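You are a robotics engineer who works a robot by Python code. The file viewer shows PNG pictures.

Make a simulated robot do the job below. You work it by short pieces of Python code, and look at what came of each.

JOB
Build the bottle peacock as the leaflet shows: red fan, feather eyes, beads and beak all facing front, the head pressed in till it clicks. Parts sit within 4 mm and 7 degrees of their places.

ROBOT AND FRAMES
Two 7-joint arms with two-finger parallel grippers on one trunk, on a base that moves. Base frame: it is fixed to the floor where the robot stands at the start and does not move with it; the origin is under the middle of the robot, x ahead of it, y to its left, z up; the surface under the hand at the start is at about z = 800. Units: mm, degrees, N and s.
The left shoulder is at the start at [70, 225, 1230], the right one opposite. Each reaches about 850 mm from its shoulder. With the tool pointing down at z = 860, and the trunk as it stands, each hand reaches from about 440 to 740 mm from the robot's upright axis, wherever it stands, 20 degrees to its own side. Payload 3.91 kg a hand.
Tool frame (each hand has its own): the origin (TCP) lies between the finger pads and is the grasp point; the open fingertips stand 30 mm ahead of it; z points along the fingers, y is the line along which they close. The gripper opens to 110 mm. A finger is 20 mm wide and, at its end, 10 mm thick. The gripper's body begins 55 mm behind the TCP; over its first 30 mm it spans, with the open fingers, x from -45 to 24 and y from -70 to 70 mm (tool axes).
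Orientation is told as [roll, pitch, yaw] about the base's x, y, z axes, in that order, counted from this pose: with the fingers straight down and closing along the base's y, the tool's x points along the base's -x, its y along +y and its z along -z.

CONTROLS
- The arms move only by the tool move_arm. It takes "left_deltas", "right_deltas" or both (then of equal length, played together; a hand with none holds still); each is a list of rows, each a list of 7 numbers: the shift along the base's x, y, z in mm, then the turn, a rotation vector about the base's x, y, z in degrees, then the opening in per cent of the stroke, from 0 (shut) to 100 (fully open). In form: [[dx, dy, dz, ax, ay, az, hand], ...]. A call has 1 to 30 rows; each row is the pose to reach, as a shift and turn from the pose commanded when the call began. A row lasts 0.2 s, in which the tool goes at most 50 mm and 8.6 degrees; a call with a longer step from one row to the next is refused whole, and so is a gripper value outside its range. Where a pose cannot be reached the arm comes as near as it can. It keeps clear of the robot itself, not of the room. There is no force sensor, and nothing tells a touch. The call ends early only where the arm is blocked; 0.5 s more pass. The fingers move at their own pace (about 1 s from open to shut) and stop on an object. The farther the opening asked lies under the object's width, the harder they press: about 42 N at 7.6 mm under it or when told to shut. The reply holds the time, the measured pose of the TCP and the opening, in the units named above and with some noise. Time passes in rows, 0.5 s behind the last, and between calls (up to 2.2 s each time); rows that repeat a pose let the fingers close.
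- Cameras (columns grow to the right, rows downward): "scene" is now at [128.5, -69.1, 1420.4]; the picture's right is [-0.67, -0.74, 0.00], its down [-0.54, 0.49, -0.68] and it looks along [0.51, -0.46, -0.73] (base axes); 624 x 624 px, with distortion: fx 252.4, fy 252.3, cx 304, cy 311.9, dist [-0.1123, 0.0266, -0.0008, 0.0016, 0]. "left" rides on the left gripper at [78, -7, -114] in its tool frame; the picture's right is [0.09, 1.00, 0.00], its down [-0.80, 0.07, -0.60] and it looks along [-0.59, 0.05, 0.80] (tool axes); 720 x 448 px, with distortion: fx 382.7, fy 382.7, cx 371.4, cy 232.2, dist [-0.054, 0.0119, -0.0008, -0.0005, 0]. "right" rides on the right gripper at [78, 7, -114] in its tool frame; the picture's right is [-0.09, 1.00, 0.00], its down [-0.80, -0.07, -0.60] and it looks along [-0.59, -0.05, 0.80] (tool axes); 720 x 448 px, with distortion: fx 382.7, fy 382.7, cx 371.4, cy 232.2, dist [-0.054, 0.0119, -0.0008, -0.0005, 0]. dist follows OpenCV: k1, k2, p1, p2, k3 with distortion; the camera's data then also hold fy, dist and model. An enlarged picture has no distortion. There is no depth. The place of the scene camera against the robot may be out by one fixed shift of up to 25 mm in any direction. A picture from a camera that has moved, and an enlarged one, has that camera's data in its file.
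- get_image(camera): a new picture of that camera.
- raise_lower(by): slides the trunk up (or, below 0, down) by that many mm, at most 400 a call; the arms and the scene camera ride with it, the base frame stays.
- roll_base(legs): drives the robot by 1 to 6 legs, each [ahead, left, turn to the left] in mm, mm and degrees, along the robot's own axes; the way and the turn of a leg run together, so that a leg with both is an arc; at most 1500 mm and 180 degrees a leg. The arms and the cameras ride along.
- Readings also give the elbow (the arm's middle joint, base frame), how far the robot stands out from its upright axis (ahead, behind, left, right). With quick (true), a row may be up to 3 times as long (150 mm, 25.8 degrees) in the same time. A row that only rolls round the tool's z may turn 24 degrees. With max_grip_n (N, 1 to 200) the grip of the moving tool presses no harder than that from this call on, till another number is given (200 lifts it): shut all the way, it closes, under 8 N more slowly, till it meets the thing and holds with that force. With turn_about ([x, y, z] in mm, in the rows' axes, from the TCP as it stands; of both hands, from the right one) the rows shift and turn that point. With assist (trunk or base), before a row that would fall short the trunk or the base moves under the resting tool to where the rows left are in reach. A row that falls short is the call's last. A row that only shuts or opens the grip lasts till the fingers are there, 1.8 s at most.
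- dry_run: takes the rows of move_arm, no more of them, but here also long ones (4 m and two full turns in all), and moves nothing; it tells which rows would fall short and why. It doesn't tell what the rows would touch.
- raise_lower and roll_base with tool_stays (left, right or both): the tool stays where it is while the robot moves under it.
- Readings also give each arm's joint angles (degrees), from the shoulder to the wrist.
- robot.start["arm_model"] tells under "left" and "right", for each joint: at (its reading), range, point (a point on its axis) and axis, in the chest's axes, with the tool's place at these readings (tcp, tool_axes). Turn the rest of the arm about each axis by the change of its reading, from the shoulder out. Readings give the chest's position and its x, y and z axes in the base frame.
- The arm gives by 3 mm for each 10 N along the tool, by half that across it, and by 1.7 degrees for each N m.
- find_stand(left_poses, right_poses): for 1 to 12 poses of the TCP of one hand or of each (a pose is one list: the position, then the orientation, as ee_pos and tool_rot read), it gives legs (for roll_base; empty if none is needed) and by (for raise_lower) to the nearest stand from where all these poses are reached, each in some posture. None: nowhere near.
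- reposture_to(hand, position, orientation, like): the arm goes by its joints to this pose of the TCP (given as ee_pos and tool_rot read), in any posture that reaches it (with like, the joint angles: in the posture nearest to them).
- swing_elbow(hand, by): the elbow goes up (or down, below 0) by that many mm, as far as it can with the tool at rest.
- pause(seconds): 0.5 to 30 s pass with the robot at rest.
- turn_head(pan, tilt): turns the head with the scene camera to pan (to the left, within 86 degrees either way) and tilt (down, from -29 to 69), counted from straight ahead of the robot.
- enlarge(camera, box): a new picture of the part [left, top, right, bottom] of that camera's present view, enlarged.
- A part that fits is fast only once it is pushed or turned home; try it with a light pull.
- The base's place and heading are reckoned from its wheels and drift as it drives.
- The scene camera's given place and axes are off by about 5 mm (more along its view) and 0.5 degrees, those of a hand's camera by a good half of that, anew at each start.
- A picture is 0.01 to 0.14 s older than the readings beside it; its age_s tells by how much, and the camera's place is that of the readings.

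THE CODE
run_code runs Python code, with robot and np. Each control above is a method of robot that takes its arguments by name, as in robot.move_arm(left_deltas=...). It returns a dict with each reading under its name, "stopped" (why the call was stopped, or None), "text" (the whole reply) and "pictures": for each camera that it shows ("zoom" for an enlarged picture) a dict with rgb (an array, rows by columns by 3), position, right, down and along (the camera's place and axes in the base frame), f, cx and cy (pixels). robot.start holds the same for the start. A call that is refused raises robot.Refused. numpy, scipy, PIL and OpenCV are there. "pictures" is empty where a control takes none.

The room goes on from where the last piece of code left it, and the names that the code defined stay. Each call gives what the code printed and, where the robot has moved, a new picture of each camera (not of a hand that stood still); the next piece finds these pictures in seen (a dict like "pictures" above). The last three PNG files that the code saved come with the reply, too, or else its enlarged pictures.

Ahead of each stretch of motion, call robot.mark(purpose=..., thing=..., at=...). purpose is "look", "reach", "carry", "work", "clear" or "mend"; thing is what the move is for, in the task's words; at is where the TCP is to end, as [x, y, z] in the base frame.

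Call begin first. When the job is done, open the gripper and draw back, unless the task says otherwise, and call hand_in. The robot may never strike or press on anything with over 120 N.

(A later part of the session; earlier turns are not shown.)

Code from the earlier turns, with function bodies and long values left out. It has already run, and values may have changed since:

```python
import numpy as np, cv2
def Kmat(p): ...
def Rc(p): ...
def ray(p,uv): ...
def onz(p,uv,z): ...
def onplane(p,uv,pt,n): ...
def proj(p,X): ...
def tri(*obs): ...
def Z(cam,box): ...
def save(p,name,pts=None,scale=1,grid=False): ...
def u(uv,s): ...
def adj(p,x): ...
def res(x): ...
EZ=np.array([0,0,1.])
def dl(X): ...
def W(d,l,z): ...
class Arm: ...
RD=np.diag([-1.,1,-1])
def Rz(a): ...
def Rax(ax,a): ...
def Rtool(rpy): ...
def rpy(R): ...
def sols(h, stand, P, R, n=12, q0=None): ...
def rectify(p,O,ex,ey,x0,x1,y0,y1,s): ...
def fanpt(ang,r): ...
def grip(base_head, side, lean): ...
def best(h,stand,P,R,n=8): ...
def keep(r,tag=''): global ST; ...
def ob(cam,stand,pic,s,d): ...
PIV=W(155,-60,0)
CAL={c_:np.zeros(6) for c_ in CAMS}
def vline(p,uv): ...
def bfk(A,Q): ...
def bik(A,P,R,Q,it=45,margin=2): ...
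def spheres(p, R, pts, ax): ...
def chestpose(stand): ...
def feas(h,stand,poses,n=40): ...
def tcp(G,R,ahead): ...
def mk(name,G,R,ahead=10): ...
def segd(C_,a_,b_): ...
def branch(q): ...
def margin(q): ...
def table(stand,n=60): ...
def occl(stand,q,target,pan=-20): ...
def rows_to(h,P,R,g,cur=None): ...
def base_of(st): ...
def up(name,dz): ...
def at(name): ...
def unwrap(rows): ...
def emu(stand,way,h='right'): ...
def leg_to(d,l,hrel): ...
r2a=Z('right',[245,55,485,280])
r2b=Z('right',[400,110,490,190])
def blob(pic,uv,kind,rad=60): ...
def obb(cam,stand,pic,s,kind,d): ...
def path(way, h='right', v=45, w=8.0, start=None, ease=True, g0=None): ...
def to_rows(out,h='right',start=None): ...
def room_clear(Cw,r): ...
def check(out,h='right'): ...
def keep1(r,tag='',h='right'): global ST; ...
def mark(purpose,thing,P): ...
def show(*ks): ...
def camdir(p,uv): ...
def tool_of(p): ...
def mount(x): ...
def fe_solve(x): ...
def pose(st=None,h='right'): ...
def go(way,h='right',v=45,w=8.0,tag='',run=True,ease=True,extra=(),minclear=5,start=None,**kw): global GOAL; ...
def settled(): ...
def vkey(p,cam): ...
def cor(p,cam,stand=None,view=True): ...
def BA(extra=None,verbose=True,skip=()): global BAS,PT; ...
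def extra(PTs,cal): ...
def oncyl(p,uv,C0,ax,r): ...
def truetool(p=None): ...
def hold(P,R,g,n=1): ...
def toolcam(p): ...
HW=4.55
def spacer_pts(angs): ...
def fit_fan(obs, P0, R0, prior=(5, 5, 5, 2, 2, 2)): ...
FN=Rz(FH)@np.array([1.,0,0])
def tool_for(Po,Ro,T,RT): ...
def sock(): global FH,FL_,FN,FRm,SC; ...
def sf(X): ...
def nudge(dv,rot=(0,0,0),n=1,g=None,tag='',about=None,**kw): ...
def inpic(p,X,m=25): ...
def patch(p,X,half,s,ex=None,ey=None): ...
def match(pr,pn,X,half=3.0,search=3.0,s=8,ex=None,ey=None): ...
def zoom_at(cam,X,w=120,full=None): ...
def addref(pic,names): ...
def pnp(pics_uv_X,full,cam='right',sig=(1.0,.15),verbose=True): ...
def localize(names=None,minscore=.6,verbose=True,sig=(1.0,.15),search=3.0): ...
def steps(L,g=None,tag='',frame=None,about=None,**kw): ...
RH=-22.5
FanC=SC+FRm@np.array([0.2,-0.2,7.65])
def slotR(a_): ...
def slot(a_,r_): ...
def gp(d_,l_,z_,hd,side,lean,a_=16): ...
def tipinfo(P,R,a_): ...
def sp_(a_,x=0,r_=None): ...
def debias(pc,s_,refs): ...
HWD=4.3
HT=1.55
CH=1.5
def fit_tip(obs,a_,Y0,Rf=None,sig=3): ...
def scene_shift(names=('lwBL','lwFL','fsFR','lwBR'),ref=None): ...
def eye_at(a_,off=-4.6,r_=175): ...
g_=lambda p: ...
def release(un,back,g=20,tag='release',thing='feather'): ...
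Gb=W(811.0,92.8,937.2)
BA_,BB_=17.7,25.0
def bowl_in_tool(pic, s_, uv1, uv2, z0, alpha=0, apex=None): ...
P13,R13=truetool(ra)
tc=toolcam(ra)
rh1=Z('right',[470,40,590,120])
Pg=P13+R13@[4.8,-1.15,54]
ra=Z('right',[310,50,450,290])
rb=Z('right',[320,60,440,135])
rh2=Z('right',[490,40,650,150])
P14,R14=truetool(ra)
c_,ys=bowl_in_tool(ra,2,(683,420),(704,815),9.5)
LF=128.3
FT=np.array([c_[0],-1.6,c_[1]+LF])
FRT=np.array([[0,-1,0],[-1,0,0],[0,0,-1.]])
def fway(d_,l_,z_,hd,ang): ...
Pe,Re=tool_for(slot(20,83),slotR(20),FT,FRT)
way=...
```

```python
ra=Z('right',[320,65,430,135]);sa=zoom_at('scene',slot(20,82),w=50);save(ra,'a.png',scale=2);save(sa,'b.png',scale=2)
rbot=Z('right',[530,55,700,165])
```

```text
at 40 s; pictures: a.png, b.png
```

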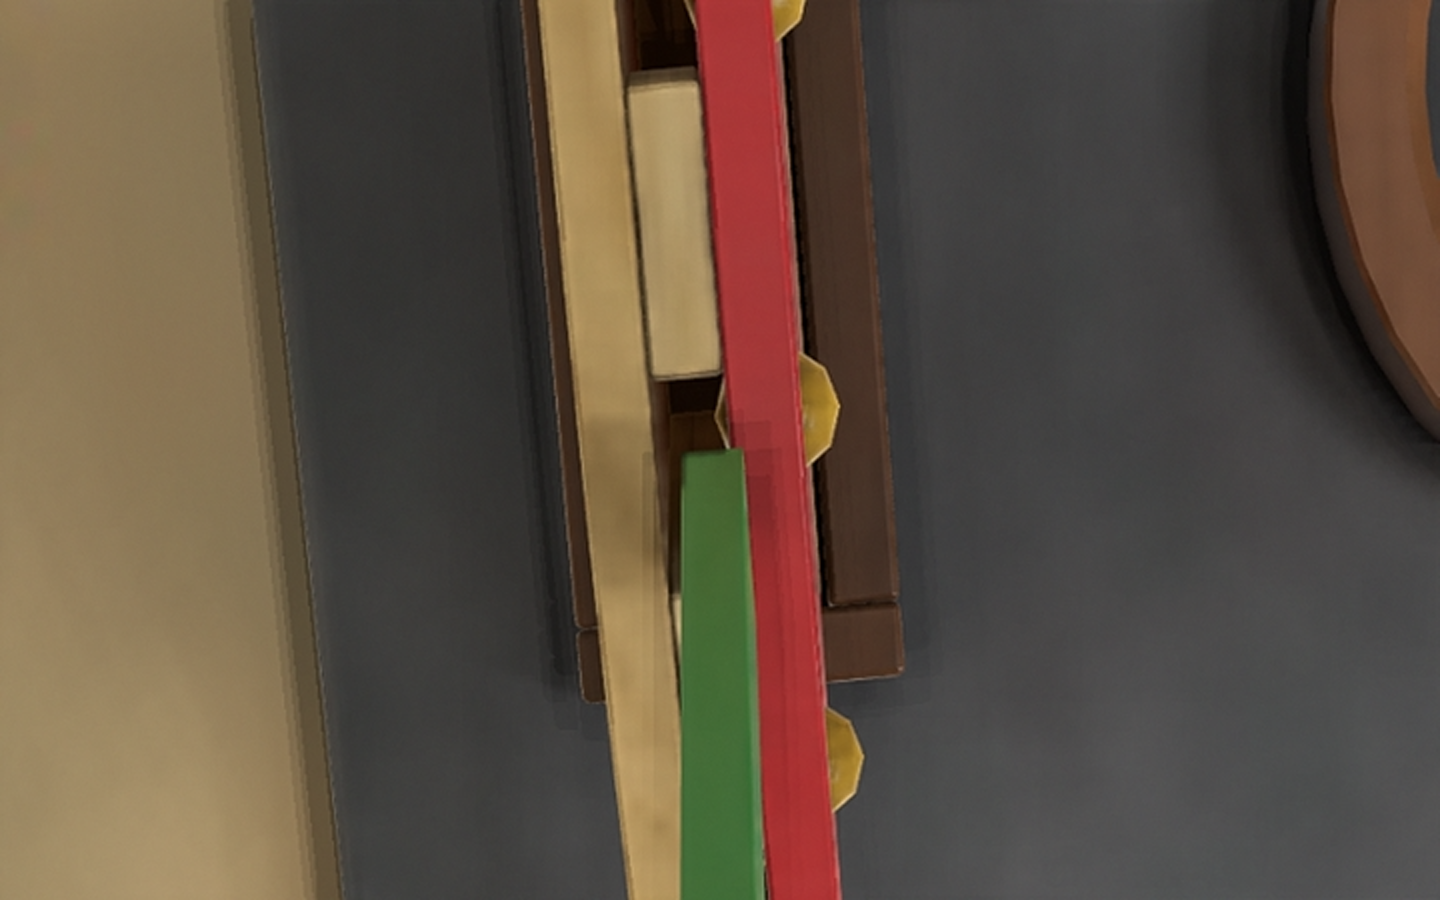

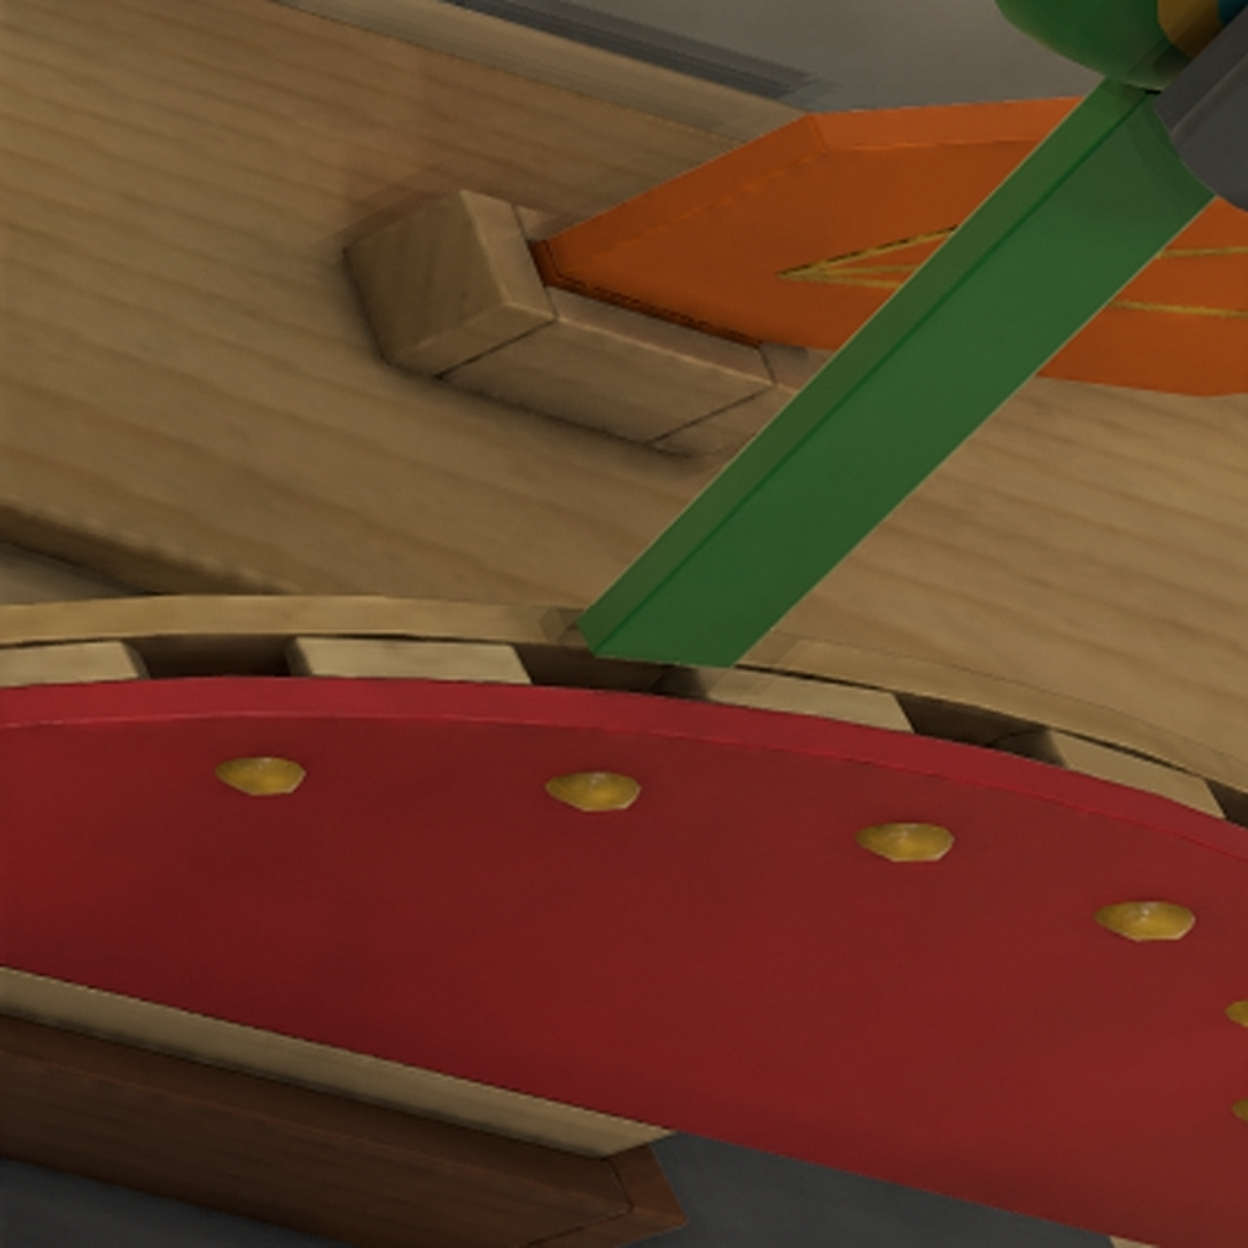

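```python
rac=debias(cor(ra,'right'),2,[((663,83),sp_(HW)),((686,374),sp_(20-HW)),((707,593),sp_(20+HW))])
sac=debias(cor(sa,'scene'),2,[((516,646),sp_(20+HW,2)),((297,640),sp_(40-HW,2)),((896,695),sp_(HW,2)),((127,642),sp_(40+HW,2))])
Y=fit_tip([(rac,2,(712,452),(0,-HWD,CH)),(sac,2,(595,656),(-HT,HWD,CH)),(sac,2,(735,667),(-HT,-HWD,CH)),(sac,2,(580,626),(HT,HWD,CH))],20,np.array([0,0,83.]))
P_,R_=truetool(ra);tipinfo(P_,R_,20)
tc=toolcam(ra);print('tip in tool',onplane(tc,u((712,452),2),[0,0,FT[2]-CH],[0,0,1]))
```

```text
bias px [-12.2   -9.44] scatter [[-0.1, -1.6], [-0.5, 0.8], [0.5, 0.8]]
  bias px [ 2.87 -1.87] scatter [[0.3, -0.4], [-1.3, 0.5], [-0.5, 0.1], [1.5, -0.2]]
  tip (back,left,radial) [-1.03  0.15 81.21] sd [0.09 0.09 0.21] res [0.9 1.4 1.6 0.9]
tip in slot frame (back,left,radial) [-0.24 -2.08 84.  ] rot [ 0.09  0.18 -0.26]
tip in tool [  2.83  -1.87 135.53]
at 40 s; pictures: none, as the robot has not moved
```

```python
r=steps([(1.0,-0.1,-2.5),(1.0,-0.1,-6),(1.0,-0.1,-9.5)],frame=slotR(20),tag='G2b enter')
ra=Z('right',[320,65,430,135]);sa=zoom_at('scene',slot(20,82),w=50);save(ra,'a.png',scale=1.5);save(sa,'b.png',scale=1.5)
```

```text
G2b enter stopped: None t 41.2 dl [ 671.76 -293.79 1052.7 ] [0.1, 19.9, 75.3] gap 5.6 q [24.1, 138.6, -47.3, 122.5, -67.7, 13.6, 36.7] elbow [ 418. -305. 1432.] chest z 1229.2
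   asked [ 1.  -0.1 -9.5] [0. 0. 0.] read [ 1.27  1.19 -9.25] [0.   0.03 0.47] dq [-0.2 -0.9 -1.3 -0.3  1.1 -1.4 -0.4]
at 41 s; pictures: scene, right, a.png, b.png
```

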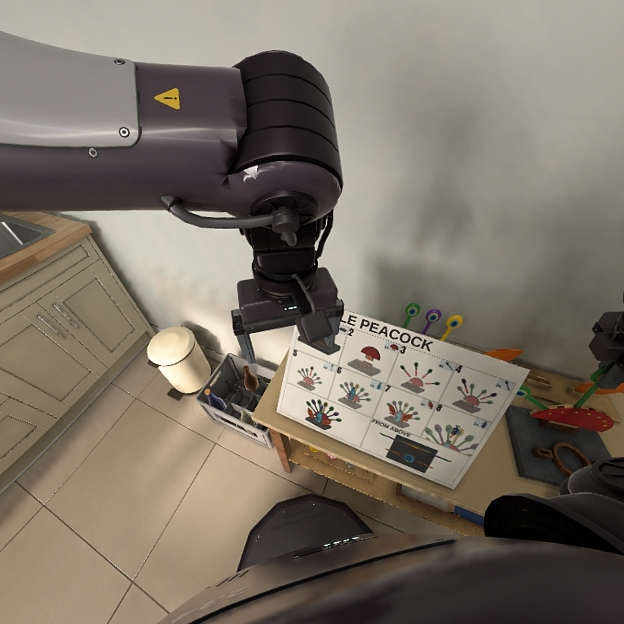

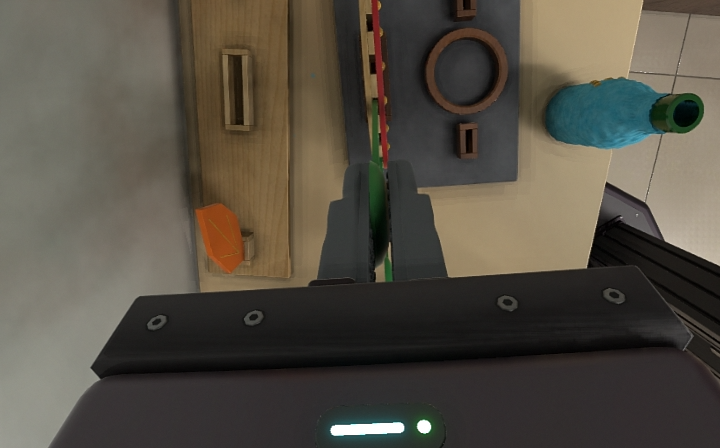

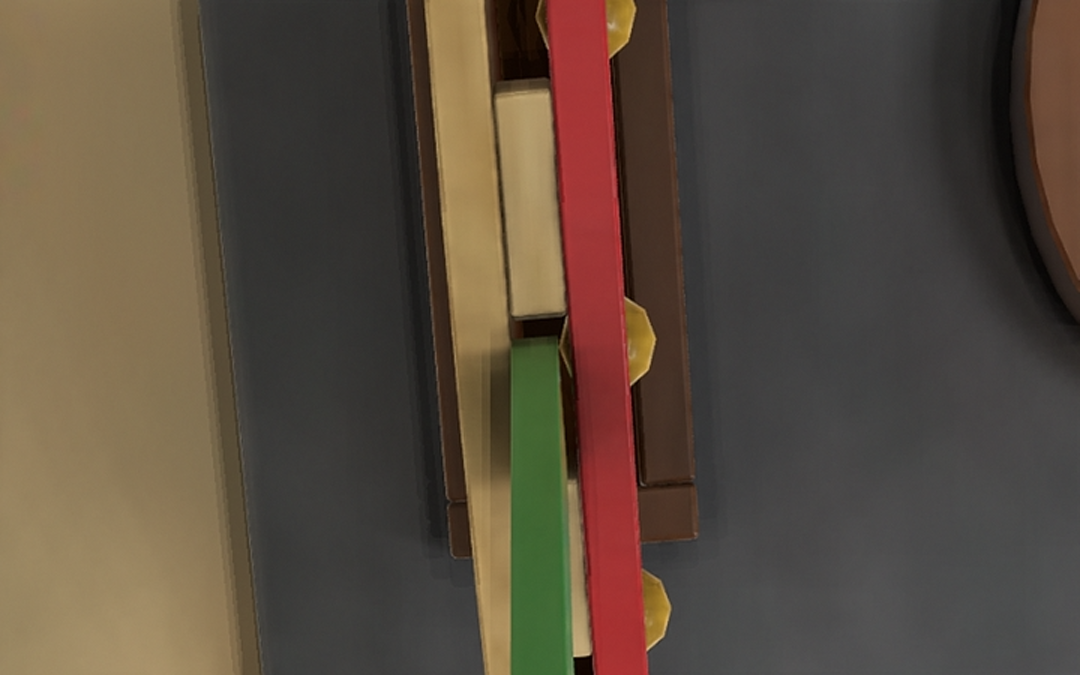

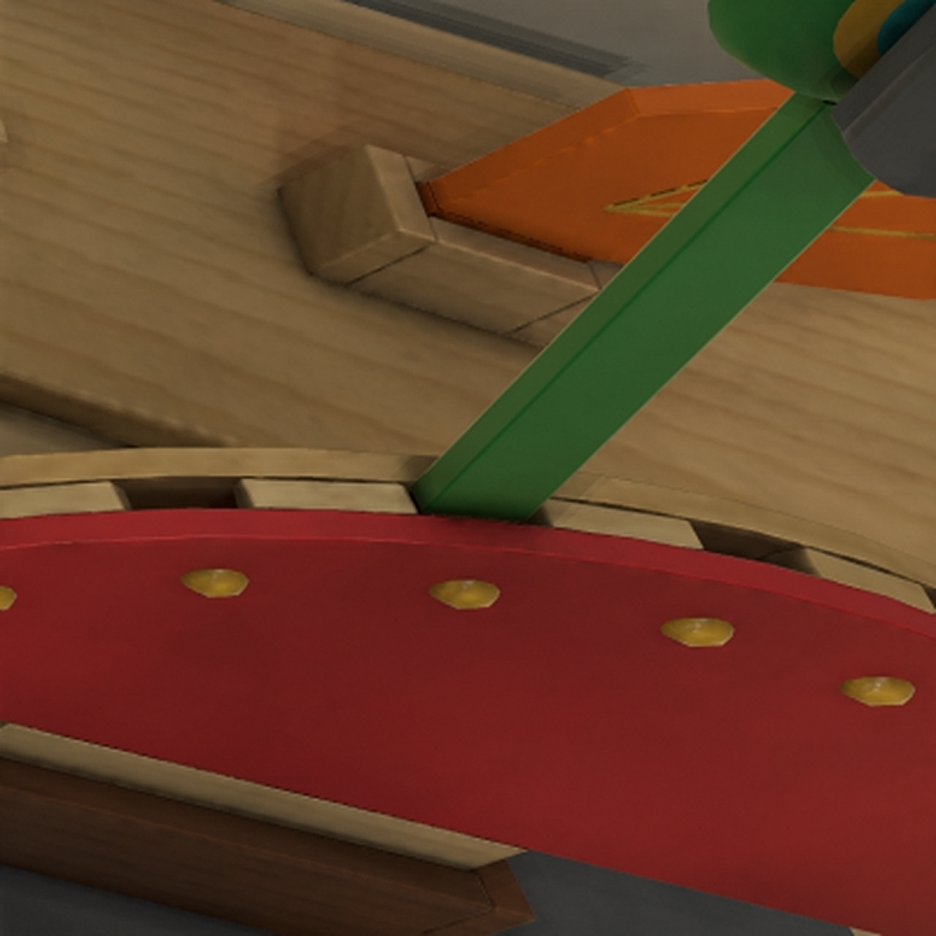

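```python
mark('work','green feather',pose(ST)[0]-slotR(20)[:,2]*27)
r=steps([(-0.5,0,-7),(-0.5,0,-16),(-0.5,0,-25),(-0.5,0,-30.5)],frame=slotR(20),tag='G2b in')
P_,R_=localize(search=4,sig=(1.5,.2));tipinfo(P_,R_,20)
ra=Z('right',[320,65,450,175]);sa=zoom_at('scene',slot(20,100),w=90);save(ra,'a.png',scale=1.5);save(sa,'b.png',scale=1.5);scene_shift()
```

```text
G2b in stopped: None t 42.4 dl [ 671.77 -303.21 1028.5 ] [-0.2, 20.2, 75.1] gap 5.6 q [23.7, 136.0, -51.5, 121.7, -64.6, 9.4, 36.5] elbow [ 426. -310. 1424.] chest z 1230.2
   asked [ -0.5   0.  -30.5] [0. 0. 0.] read [ -1.24  -0.49 -25.93] [-0.3  -0.23 -0.19] dq [-0.4 -2.6 -4.2 -0.8  3.1 -4.2 -0.2]
[('fsFL', 0.65), ('lwBL', 0.72), ('lwFL', 0.62), ('lwFR', 0.7), ('speck', 0.67)]
pnp [-0.34  0.03 -0.77] [0.02 0.05 0.1 ] res(mrad) [0.1  1.37 0.74 0.31 0.06]
tip in slot frame (back,left,radial) [ 0.14 -1.03 48.02] rot [-0.16 -0.3   0.26]
plate shift [('lwBL', [-0.11, 0.18], 0.91), ('lwFL', [-0.17, 0.23], 0.96), ('fsFR', [-0.21, -0.13], 0.87), ('lwBR', [-0.12, 0.25], 0.97)]
at 42 s; pictures: scene, right, a.png, b.png
```

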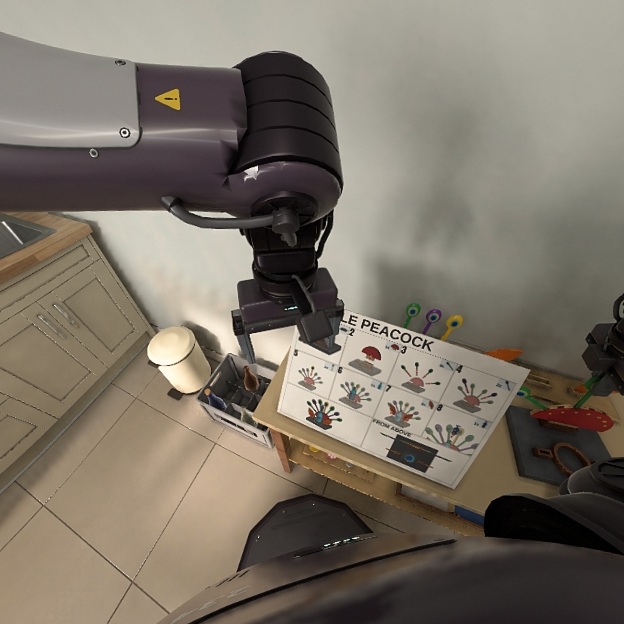

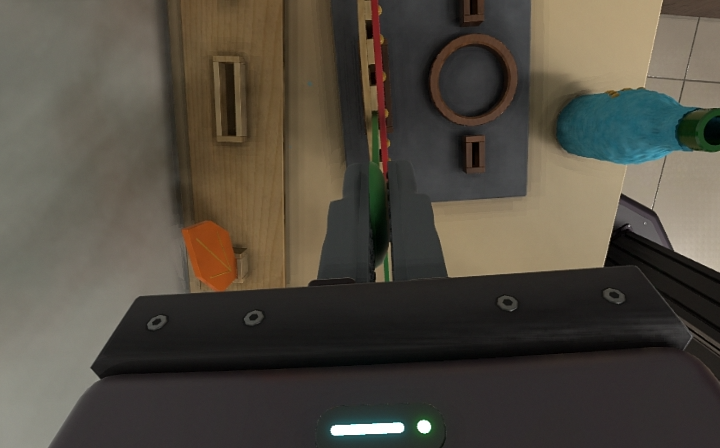

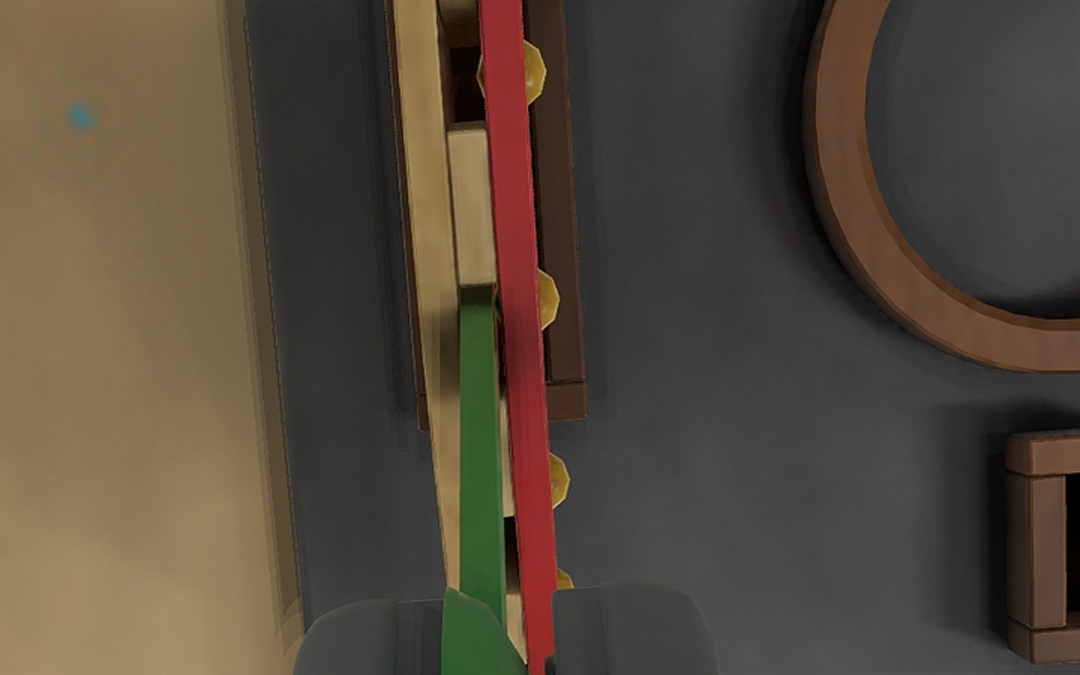

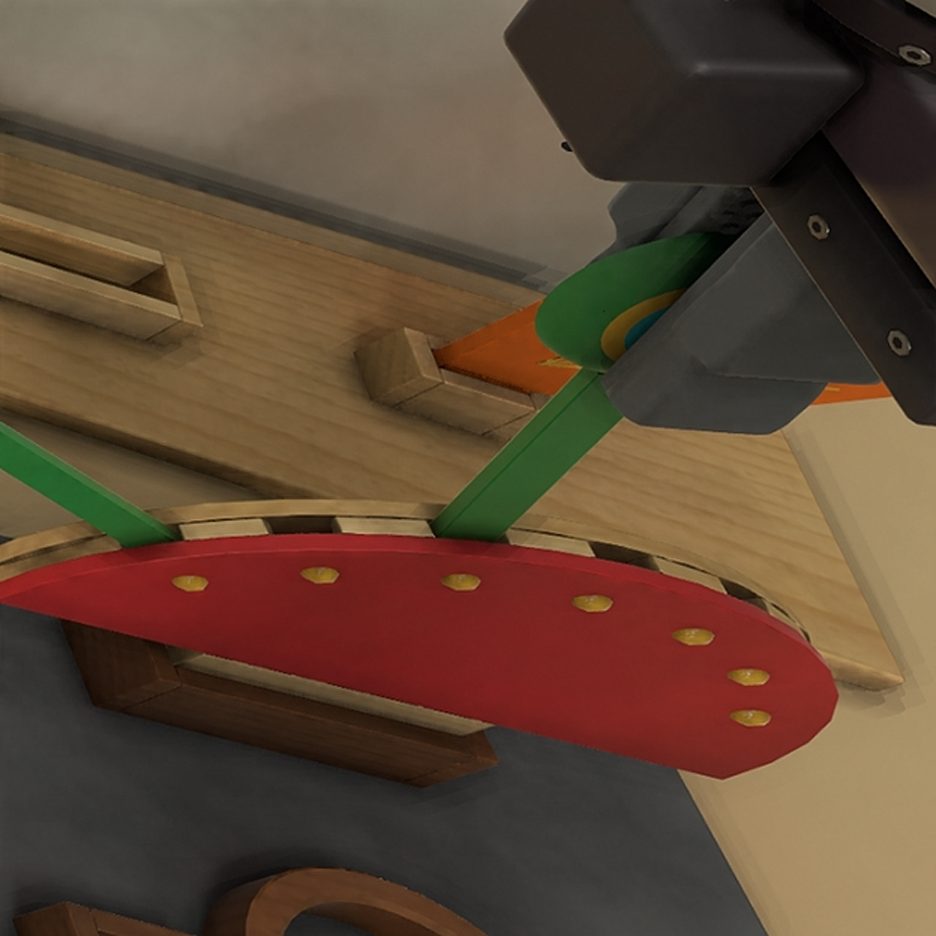

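```python
r=release(slotR(20)[:,2]*4,50,thing='green feather')
z_=eye_at(20);eye_at(60)
Rc1=grip(RH,1,40);Gc=W(817.2,38.9,886.5);Pc=tcp(Gc,Rc1,17)
P_,R_=pose(ST)
for hd in (55,60,65,70):
    dR=Rz(hd-37.5);ax0=W(160,40,0)
    w0=[(W(680,-270,1105),Rz(130)@RD),(W(690,-260,1110),Rz(247.5-(hd-37.5))@RD)]
    w0=[(dR@(p-ax0)+ax0,dR@R) for p,R in w0]
    print(hd,dl(w0[1][0]),emu((160,40,hd,0),w0+[(W(800,110,1010),grip(RH,1,30)),(tcp(Gc,Rc1,62),Rc1),(Pc,Rc1),(Pc+EZ*40,Rc1),(W(770,30,1010),grip(RH,1,20))]))
```

```text
release stopped: None t 44.0 dl [ 670.08 -287.89 1074.2 ] [-0.1, 20.1, 75.2] gap 21.8 q [24.8, 140.7, -44.0, 123.0, -70.3, 16.6, 36.6] elbow [ 407. -303. 1439.] chest z 1230.3
   asked [ 4.62 18.05 50.68] [0. 0. 0.] read [ 4.3 14.8 45.7] [0.12 0.07 0.07] dq [ 1.1  4.7  7.5  1.3 -5.7  7.2  0.1]
eye 20 left 5.0 radial 175.6
eye 60 left 3.9 radial 172.6
55 [ 755.68  -86.74 1110.  ] right hand would fall short: row 5 (row 5: joint 1, 2 at its end (1 is at the shoulder); short by 22.0 mm and 0.0 degrees; another posture of the arm reaches the last pose; with assist the robot looks for a place from which the rows are in reach)
60 [ 764.46  -34.34 1110.  ] every row is in reach
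65 [ 768.64   18.62 1110.  ] every row is in reach
70 [ 768.19   71.75 1110.  ] every row is in reach
at 44 s; pictures: scene, right, 346_zoom.png, 348_zoom.png
```

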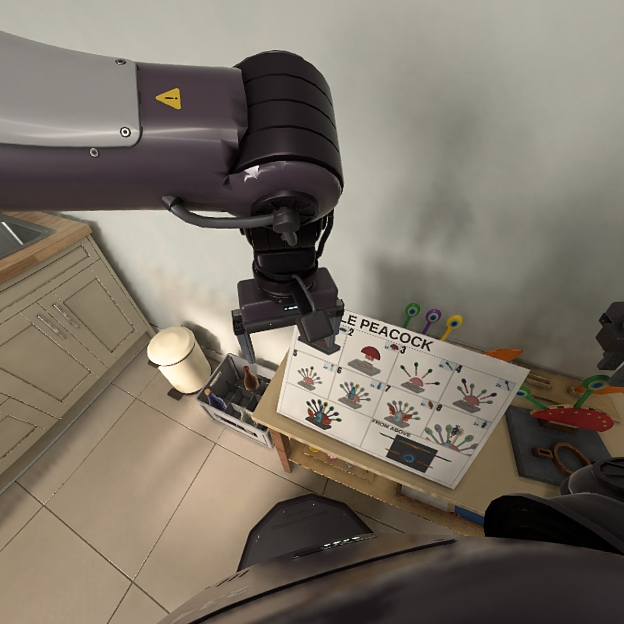

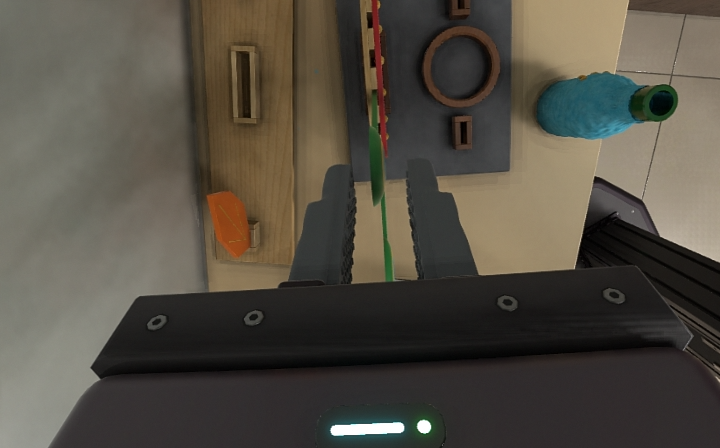

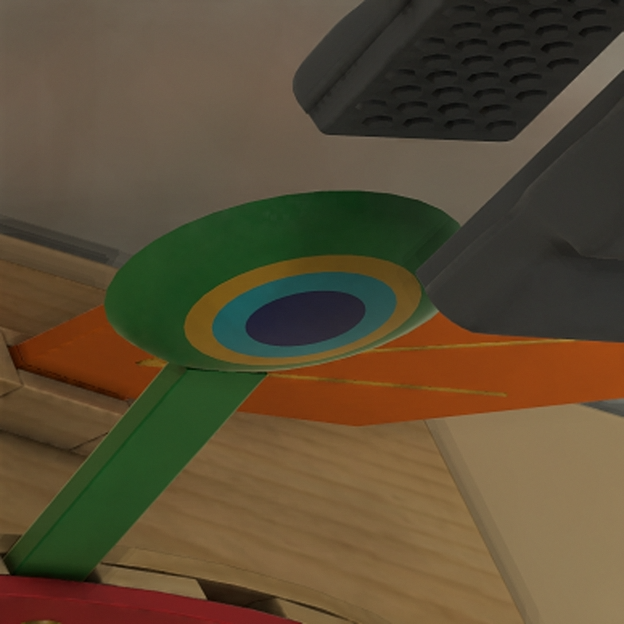

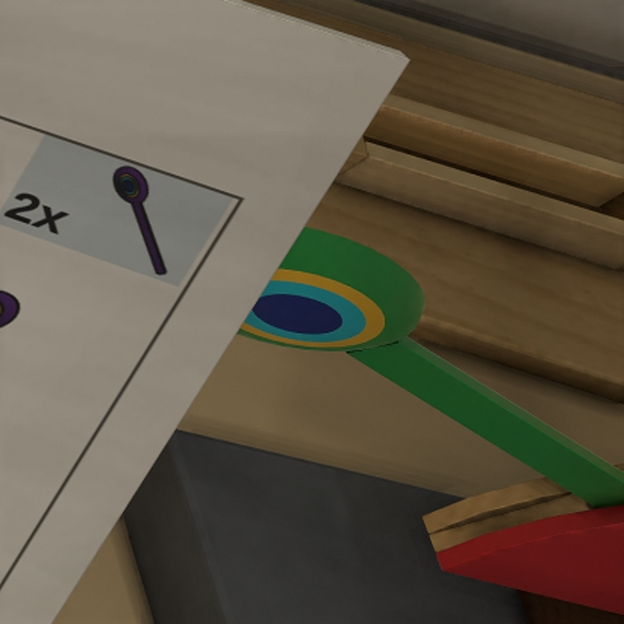

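```python
P_,R_=localize(search=4,sig=(1.5,.2),verbose=False)
ra=Z('right',[315,85,455,215]);save(ra,'a.png',scale=2)
```

```text
at 44 s; pictures: a.png
```

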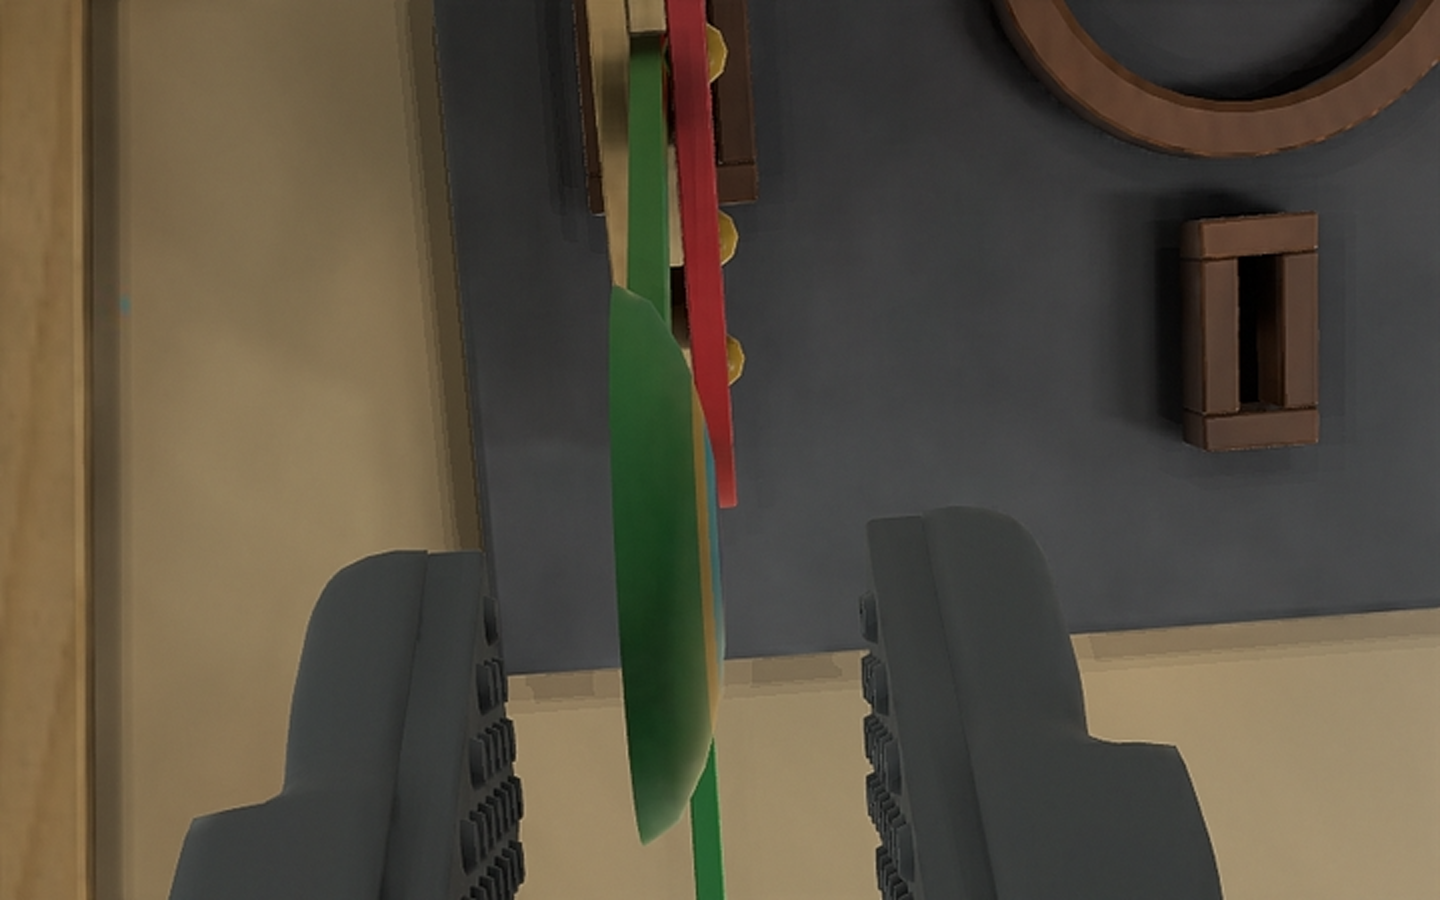

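```python
c_,ys=bowl_in_tool(ra,2,(614,286),(645,844),59,apex=(724,630))
X=P_+R_@[c_[0],ys[2],c_[1]];Y=(X-FanC)@slotR(20);print('apex',Y)
eye_at(20,off=Y[0]);save(z_,'a.png')
```

```text
bowl centre x,z [-5.67 57.72] free [-3.52 53.34] y of back rim / apex [-3.61 -4.42  2.42]
apex [ -3.99   1.71 177.6 ]
eye 20 left 4.5 radial 174.7
at 44 s; pictures: a.png
```

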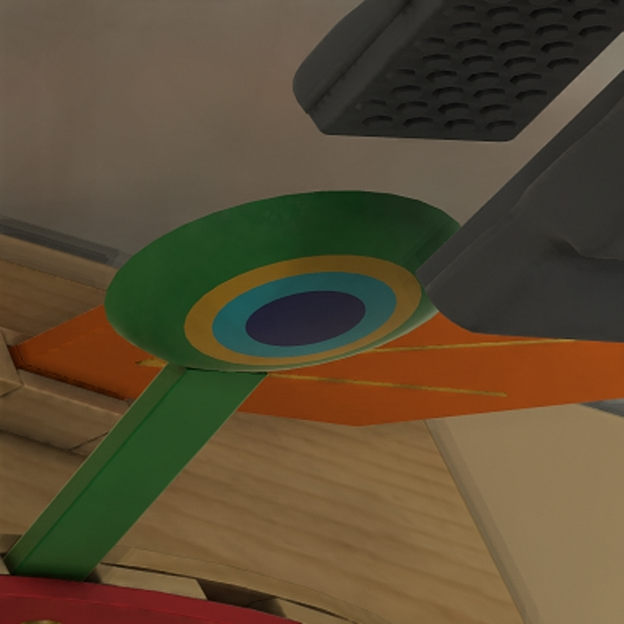

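```python
P_,R_=pose(ST)
mark('reach','green feather',Pc)
r=go([(P_-R_[:,2]*22,R_,20),(W(682,-268,1105),Rz(130)@RD,20),(W(690,-258,1108),Rz(219.5)@RD,20)],start=(P_,R_),w=8.4,tag='roll wrist')
if r: r=keep(robot.roll_base(legs=[[0,0,28]]),'turn left')
```

```text
20 rows ({'back': (84, 11), 'side': (281, 4), 'leaf': (107, 19), 'table': (259, 0)}, array([  21.,  146.,  -46.,  113.,  -56.,   41., -112.]), 0.0)
roll wrist stopped: None t 48.6 dl [ 691.07 -256.25 1107.8 ] [-0.2, -0.1, -140.6] gap 21.8 q [29.0, 139.8, -43.4, 112.4, -68.9, 37.0, -115.7] elbow [ 398. -311. 1430.] chest z 1230.7
   miss [ 1.07  1.75 -0.2 ] [ 0.01  0.22 -0.1 ]
turn left stopped: None | t 50.6 | base [159.6, -22.3, 43.0] chest [167.1, -21.4, 1229.7]
   left [470.4, 194.5, 1122.6] [0.2, 0.1, 42.9] gap 110.2 q [129.3, 6.2, -99.5, 102.7, -75.8, 37.0, -172.2] elbow dl [  70.69  419.91 1419.  ]
   right [721.9, -267.0, 1108.7] [0.0, -0.2, -112.9] gap 21.8 q [29.0, 139.9, -43.5, 112.4, -69.0, 37.0, -115.6] elbow dl [ 538.07 -158.13 1430.8 ]
at 51 s; pictures: scene, right, left
```

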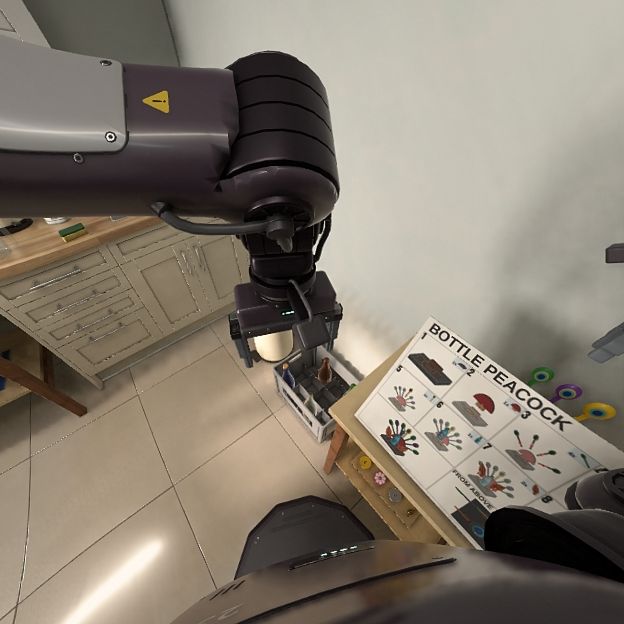

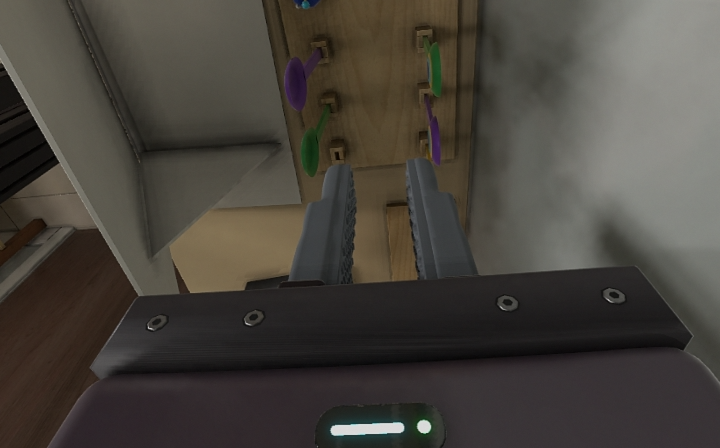

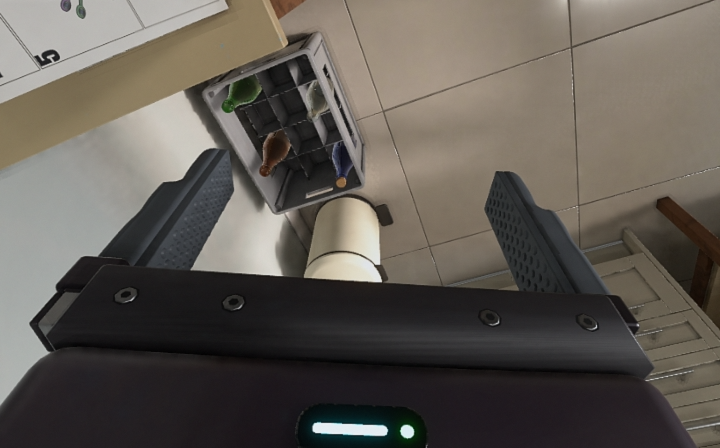

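```python
import inspect
sc=robot.get_image(camera='scene')['pictures']['scene'];rc=robot.get_image(camera='right')['pictures']['right']
save(sc,'a.png',scale=1.5);save(rc,'b.png',scale=1.5)
```

```text
at 51 s; pictures: a.png, b.png
```

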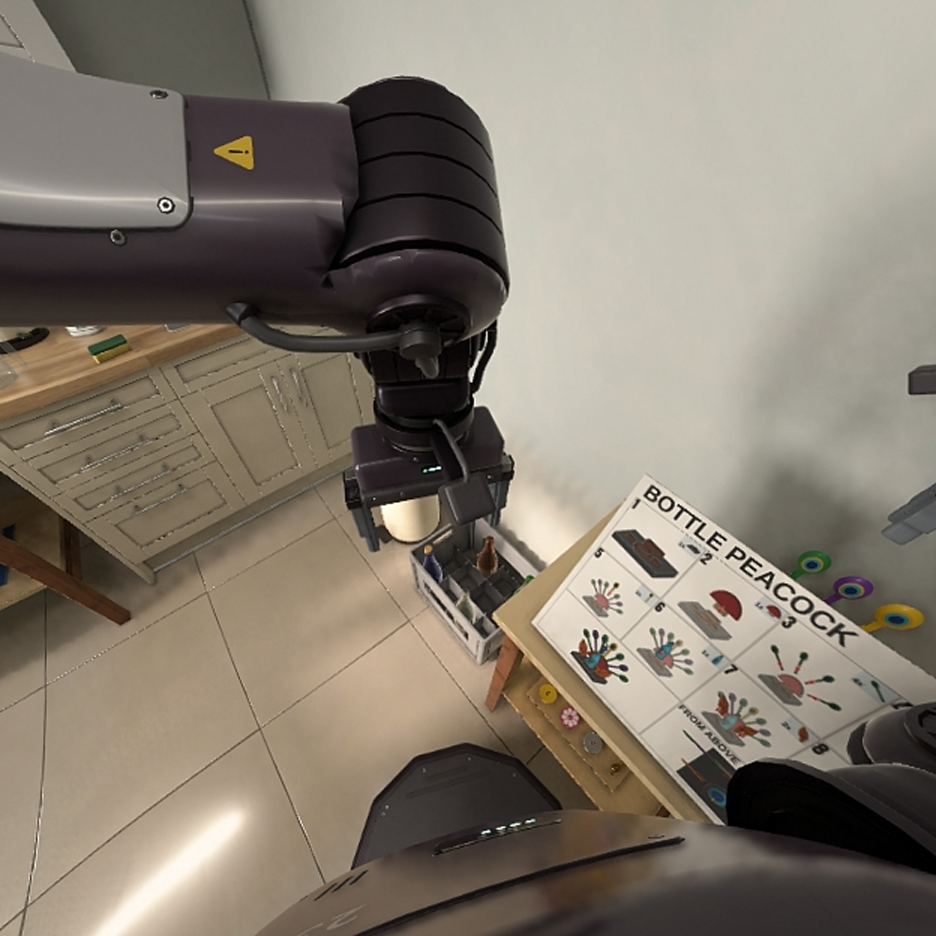

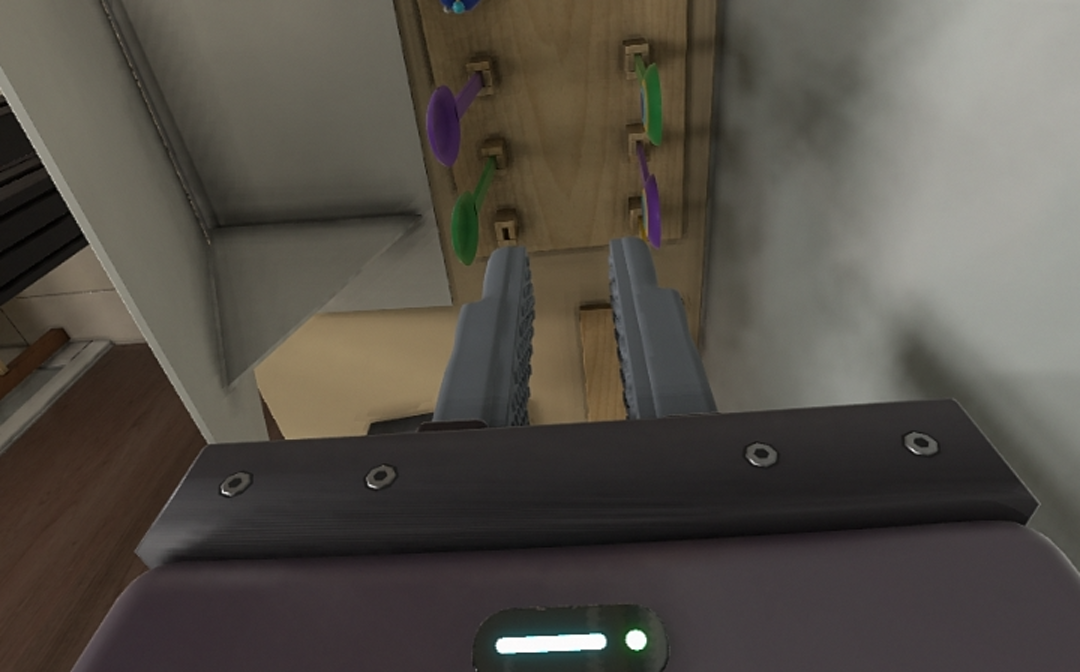

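```python
print({k:dl(v).round(1).tolist() for k,v in PT.items()})
print(PIV, CAL)
```

```text
{'fsFR': [675.5, -398.9, 845.3], 'fsFL': [666.2, -329.2, 845.5], 'fsBL': [688.2, -326.1, 845.4], 'fsBR': [697.4, -395.8, 845.4], 'fiFR': [679.4, -393.2, 845.4], 'fiFL': [671.4, -333.2, 845.5], 'fiBL': [684.3, -331.4, 845.4], 'fiBR': [692.5, -391.5, 845.4], 'lwFR': [591.4, -331.2, 840.7], 'lwFL': [587.3, -301.5, 841.0], 'lwBL': [602.5, -299.6, 841.0], 'lwBR': [606.7, -329.1, 841.0], 'rwFR': [606.4, -445.7, 840.9], 'rwFL': [602.7, -416.1, 841.1], 'rwBL': [617.7, -414.3, 841.0], 'rwBR': [621.8, -444.0, 840.9], 'pFR': [569.7, -477.1, 823.2], 'pBR': [725.1, -456.5, 823.1], 'speck': [743.4, -366.4, 799.2], 'pBL': [699.7, -260.2, 822.0], 'btop': [491.8, -344.5, 949.4], 'd60': [804.3, -293.7, 870.0], 'd40': [804.3, -307.7, 886.8], 'd20': [804.3, -326.7, 897.8], 'd0': [804.3, -348.2, 901.6], 'dm20': [804.4, -369.8, 897.9], 'dm40': [804.6, -388.8, 886.7], 'dm60': [804.6, -402.9, 869.9], 'fanL': [804.8, -273.6, 839.0], 'fanR': [804.5, -422.9, 839.4], 'rwV': [807.7, -451.2, 839.7], 'lwV': [807.9, -196.3, 839.0], 'rwTip': [808.7, -511.1, 910.5], 'r1FR': [766.9, -537.5, 806.0], 'eP_b': [807.4, -14.8, 937.2], 'eG1_f': [707.5, -68.5, 937.6], 'leafBR': [655.9, -146.6, 801.6], 'eG2_b': [808.0, 92.8, 937.1], 'eG1_b': [807.6, 38.9, 937.4], 'eY_b': [807.1, -68.7, 937.2], 'leaf0': [465.2, -141.5, 803.9], 'leaf1': [468.9, -132.5, 810.7], 'leaf2': [472.5, -75.1, 814.3], 'leaf3': [474.4, 10.2, 815.7], 'leaf4': [506.4, -76.2, 873.5], 'leaf5': [478.1, 278.0, 805.0], 'leaf6': [482.0, 269.3, 809.6], 'r2FL': [683.3, 121.7, 807.5], 'K1': [606.4, 14.0, 1043.3], 'K2': [615.4, 14.3, 1059.3], 'lwTip': [807.0, -255.4, 912.0], 'E1': [618.8, 112.5, 1059.1], 'leafTR': [616.2, -146.9, 1062.5], 'hEyeR': [709.6, 82.8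, 856.9], 'hYb': [823.9, -78.3, 832.5]}
[ 120.24 -114.75    0.  ] {'scene': array([ 3.66, -2.73,  3.43, -0.43,  0.23,  0.38]), 'left': array([ 1.85, -1.68, -1.28, -0.14,  0.24,  0.08]), 'right': array([-3.42, -0.69, -2.29,  0.22, -0.14, -0.12]), 'shift': array([ 2.04, 14.41, -4.34])}
at 51 s; pictures: none, as the robot has not moved
```

```python
for k,v in list(globals().items()):
    if isinstance(v,dict) and 'rgb' in v and 'position' in v:
        X=W(765,0,833)
        try:
            uv=proj(v,X)[0];zc=((X-np.array(v['position']))@Rc(v))[2]
            H_,W_=v['rgb'].shape[:2]
            if zc>0 and -50<uv[0]<W_+50 and -50<uv[1]<H_+50: print(k,v['rgb'].shape,round(v['f']),dl(v['position']).round(0),uv.round(0))
        except Exception as e: print(k,e)
zA=Z('right',[270,0,490,180]);save(zA,'a.png',scale=1.5);print(zA['rgb'].shape)
```

```text
zr (450, 720, 3) 551 [ 391. -237. 1276.] [670. 423.]
zf (624, 624, 3) 1499 [ 145.  -15. 1420.] [366. 441.]
sc (624, 624, 3) 252 [ 245.  168. 1420.] [516. 418.]
zs1 (624, 624, 3) 813 [ 145.  -15. 1420.] [354. 174.]
zfa (624, 624, 3) 1499 [ 142.   -3. 1409.] [374. 431.]
zsh (624, 624, 3) 740 [ 142.   -3. 1409.] [132. -15.]
zc (624, 624, 3) 1714 [ 142.   -3. 1409.] [202. 305.]
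p_ (450, 720, 3) 1706 [ 711. -246.  967.] [27. 71.]
r1a (450, 720, 3) 824 [ 429. -426. 1276.] [567. 194.]
s1a (624, 624, 3) 1248 [ 287. -128. 1420.] [580. 401.]
l1a (450, 720, 3) 916 [ 453. -116. 1237.] [-38. 289.]
s1c_ (624, 624, 3) 252 [ 288. -121. 1415.] [145. 387.]
r1_ (448, 720, 3) 383 [ 429. -427. 1275.] [686. 217.]
r1a_ (450, 720, 3) 824 [ 429. -427. 1275.] [572. 196.]
r2a (450, 720, 3) 755 [ 597.  -85. 1276.] [342. 175.]
s2a (624, 624, 3) 1558 [ 302.   68. 1420.] [306. 420.]
sp (624, 624, 3) 252 [ 294.  113. 1419.] [408. 352.]
r2ac (450, 720, 3) 755 [ 597.  -88. 1277.] [348. 181.]
r1ac (450, 720, 3) 824 [ 429. -430. 1276.] [577. 199.]
rbc (450, 720, 3) 1706 [ 711. -246.  967.] [30. 72.]
full (448, 720, 3) 383 [ 710. -215.  931.] [297. 144.]
rc (448, 720, 3) 383 [ 777.  107. 1223.] [369.  85.]
(450, 720, 3)
at 51 s; pictures: a.png
```

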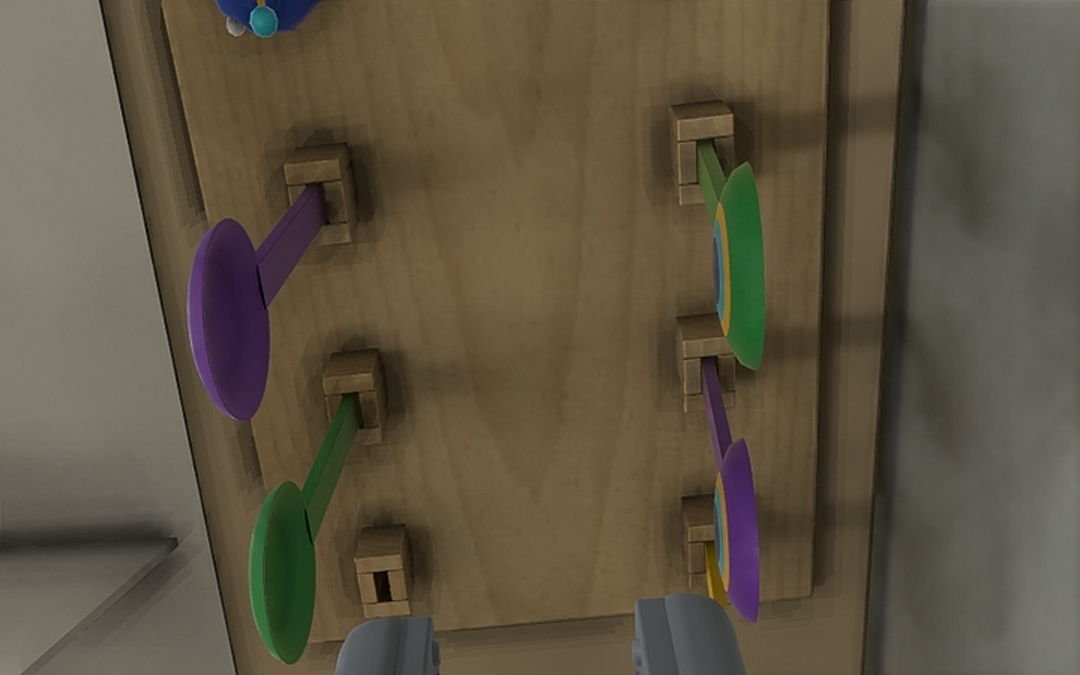

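```python
pc=cor(zA,'right',view=False)
pts={'emptyslot':(381,586),'emptyFR':(362,617),'emptyBR':(410,614),'G1b_FL':(677,120),'G1b_BL':(733,116),'G1b_FR':(680,205),'Pb_FL':(683,342),'Pb_FR':(685,411),'Pb_BR':(735,407),'Pf_FL':(287,165),'Pf_BL':(349,160),'Pf_BR':(350,241),'G2f_FL':(324,374),'G2f_BL':(380,371),'G2f_BR':(382,442),'emptyFL':(357,562),'emptyBL':(407,559)}
for k,v in pts.items(): print(k,dl(onz(pc,u(v,1.5),833)).round(1))
print('leafBR',proj(cor(rc,'right',view=False),PT['leafBR'])*1.5)
print('leaf foot',dl(onz(cor(rc,'right',view=False),u((452,304),1.5),801.6)))
zB=Z('right',[395,10,475,110]);save(zB,'a.png',scale=1.5)
zC=Z('right',[290,120,370,170]);save(zC,'b.png',scale=1.5)
save(r2a,'c.png',scale=1.5)
```

```text
emptyslot [717.1 -69.7 833. ]
emptyFR [709.8 -79.4 833. ]
emptyBR [724.6 -79.8 833. ]
G1b_FL [809.4  48.4 833. ]
G1b_BL [823.4  48.  833. ]
G1b_FR [809.8  28.8 833. ]
Pb_FL [809.9  -5.9 833. ]
Pb_FR [810.1 -24.8 833. ]
Pb_BR [824.1 -25.  833. ]
Pf_FL [710.4  47.5 833. ]
Pf_BL [726.3  47.2 833. ]
Pf_BR [723.5  28.1 833. ]
G2f_FL [710.8  -5.3 833. ]
G2f_BL [726.4  -5.9 833. ]
G2f_BR [724.  -25.7 833. ]
emptyFL [711.1 -61.3 833. ]
emptyBL [726.2 -61.7 833. ]
leafBR [[451.26 305.2 ]]
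leaf foot [ 656.66 -145.2   801.6 ]
at 51 s; pictures: a.png, b.png, c.png
```

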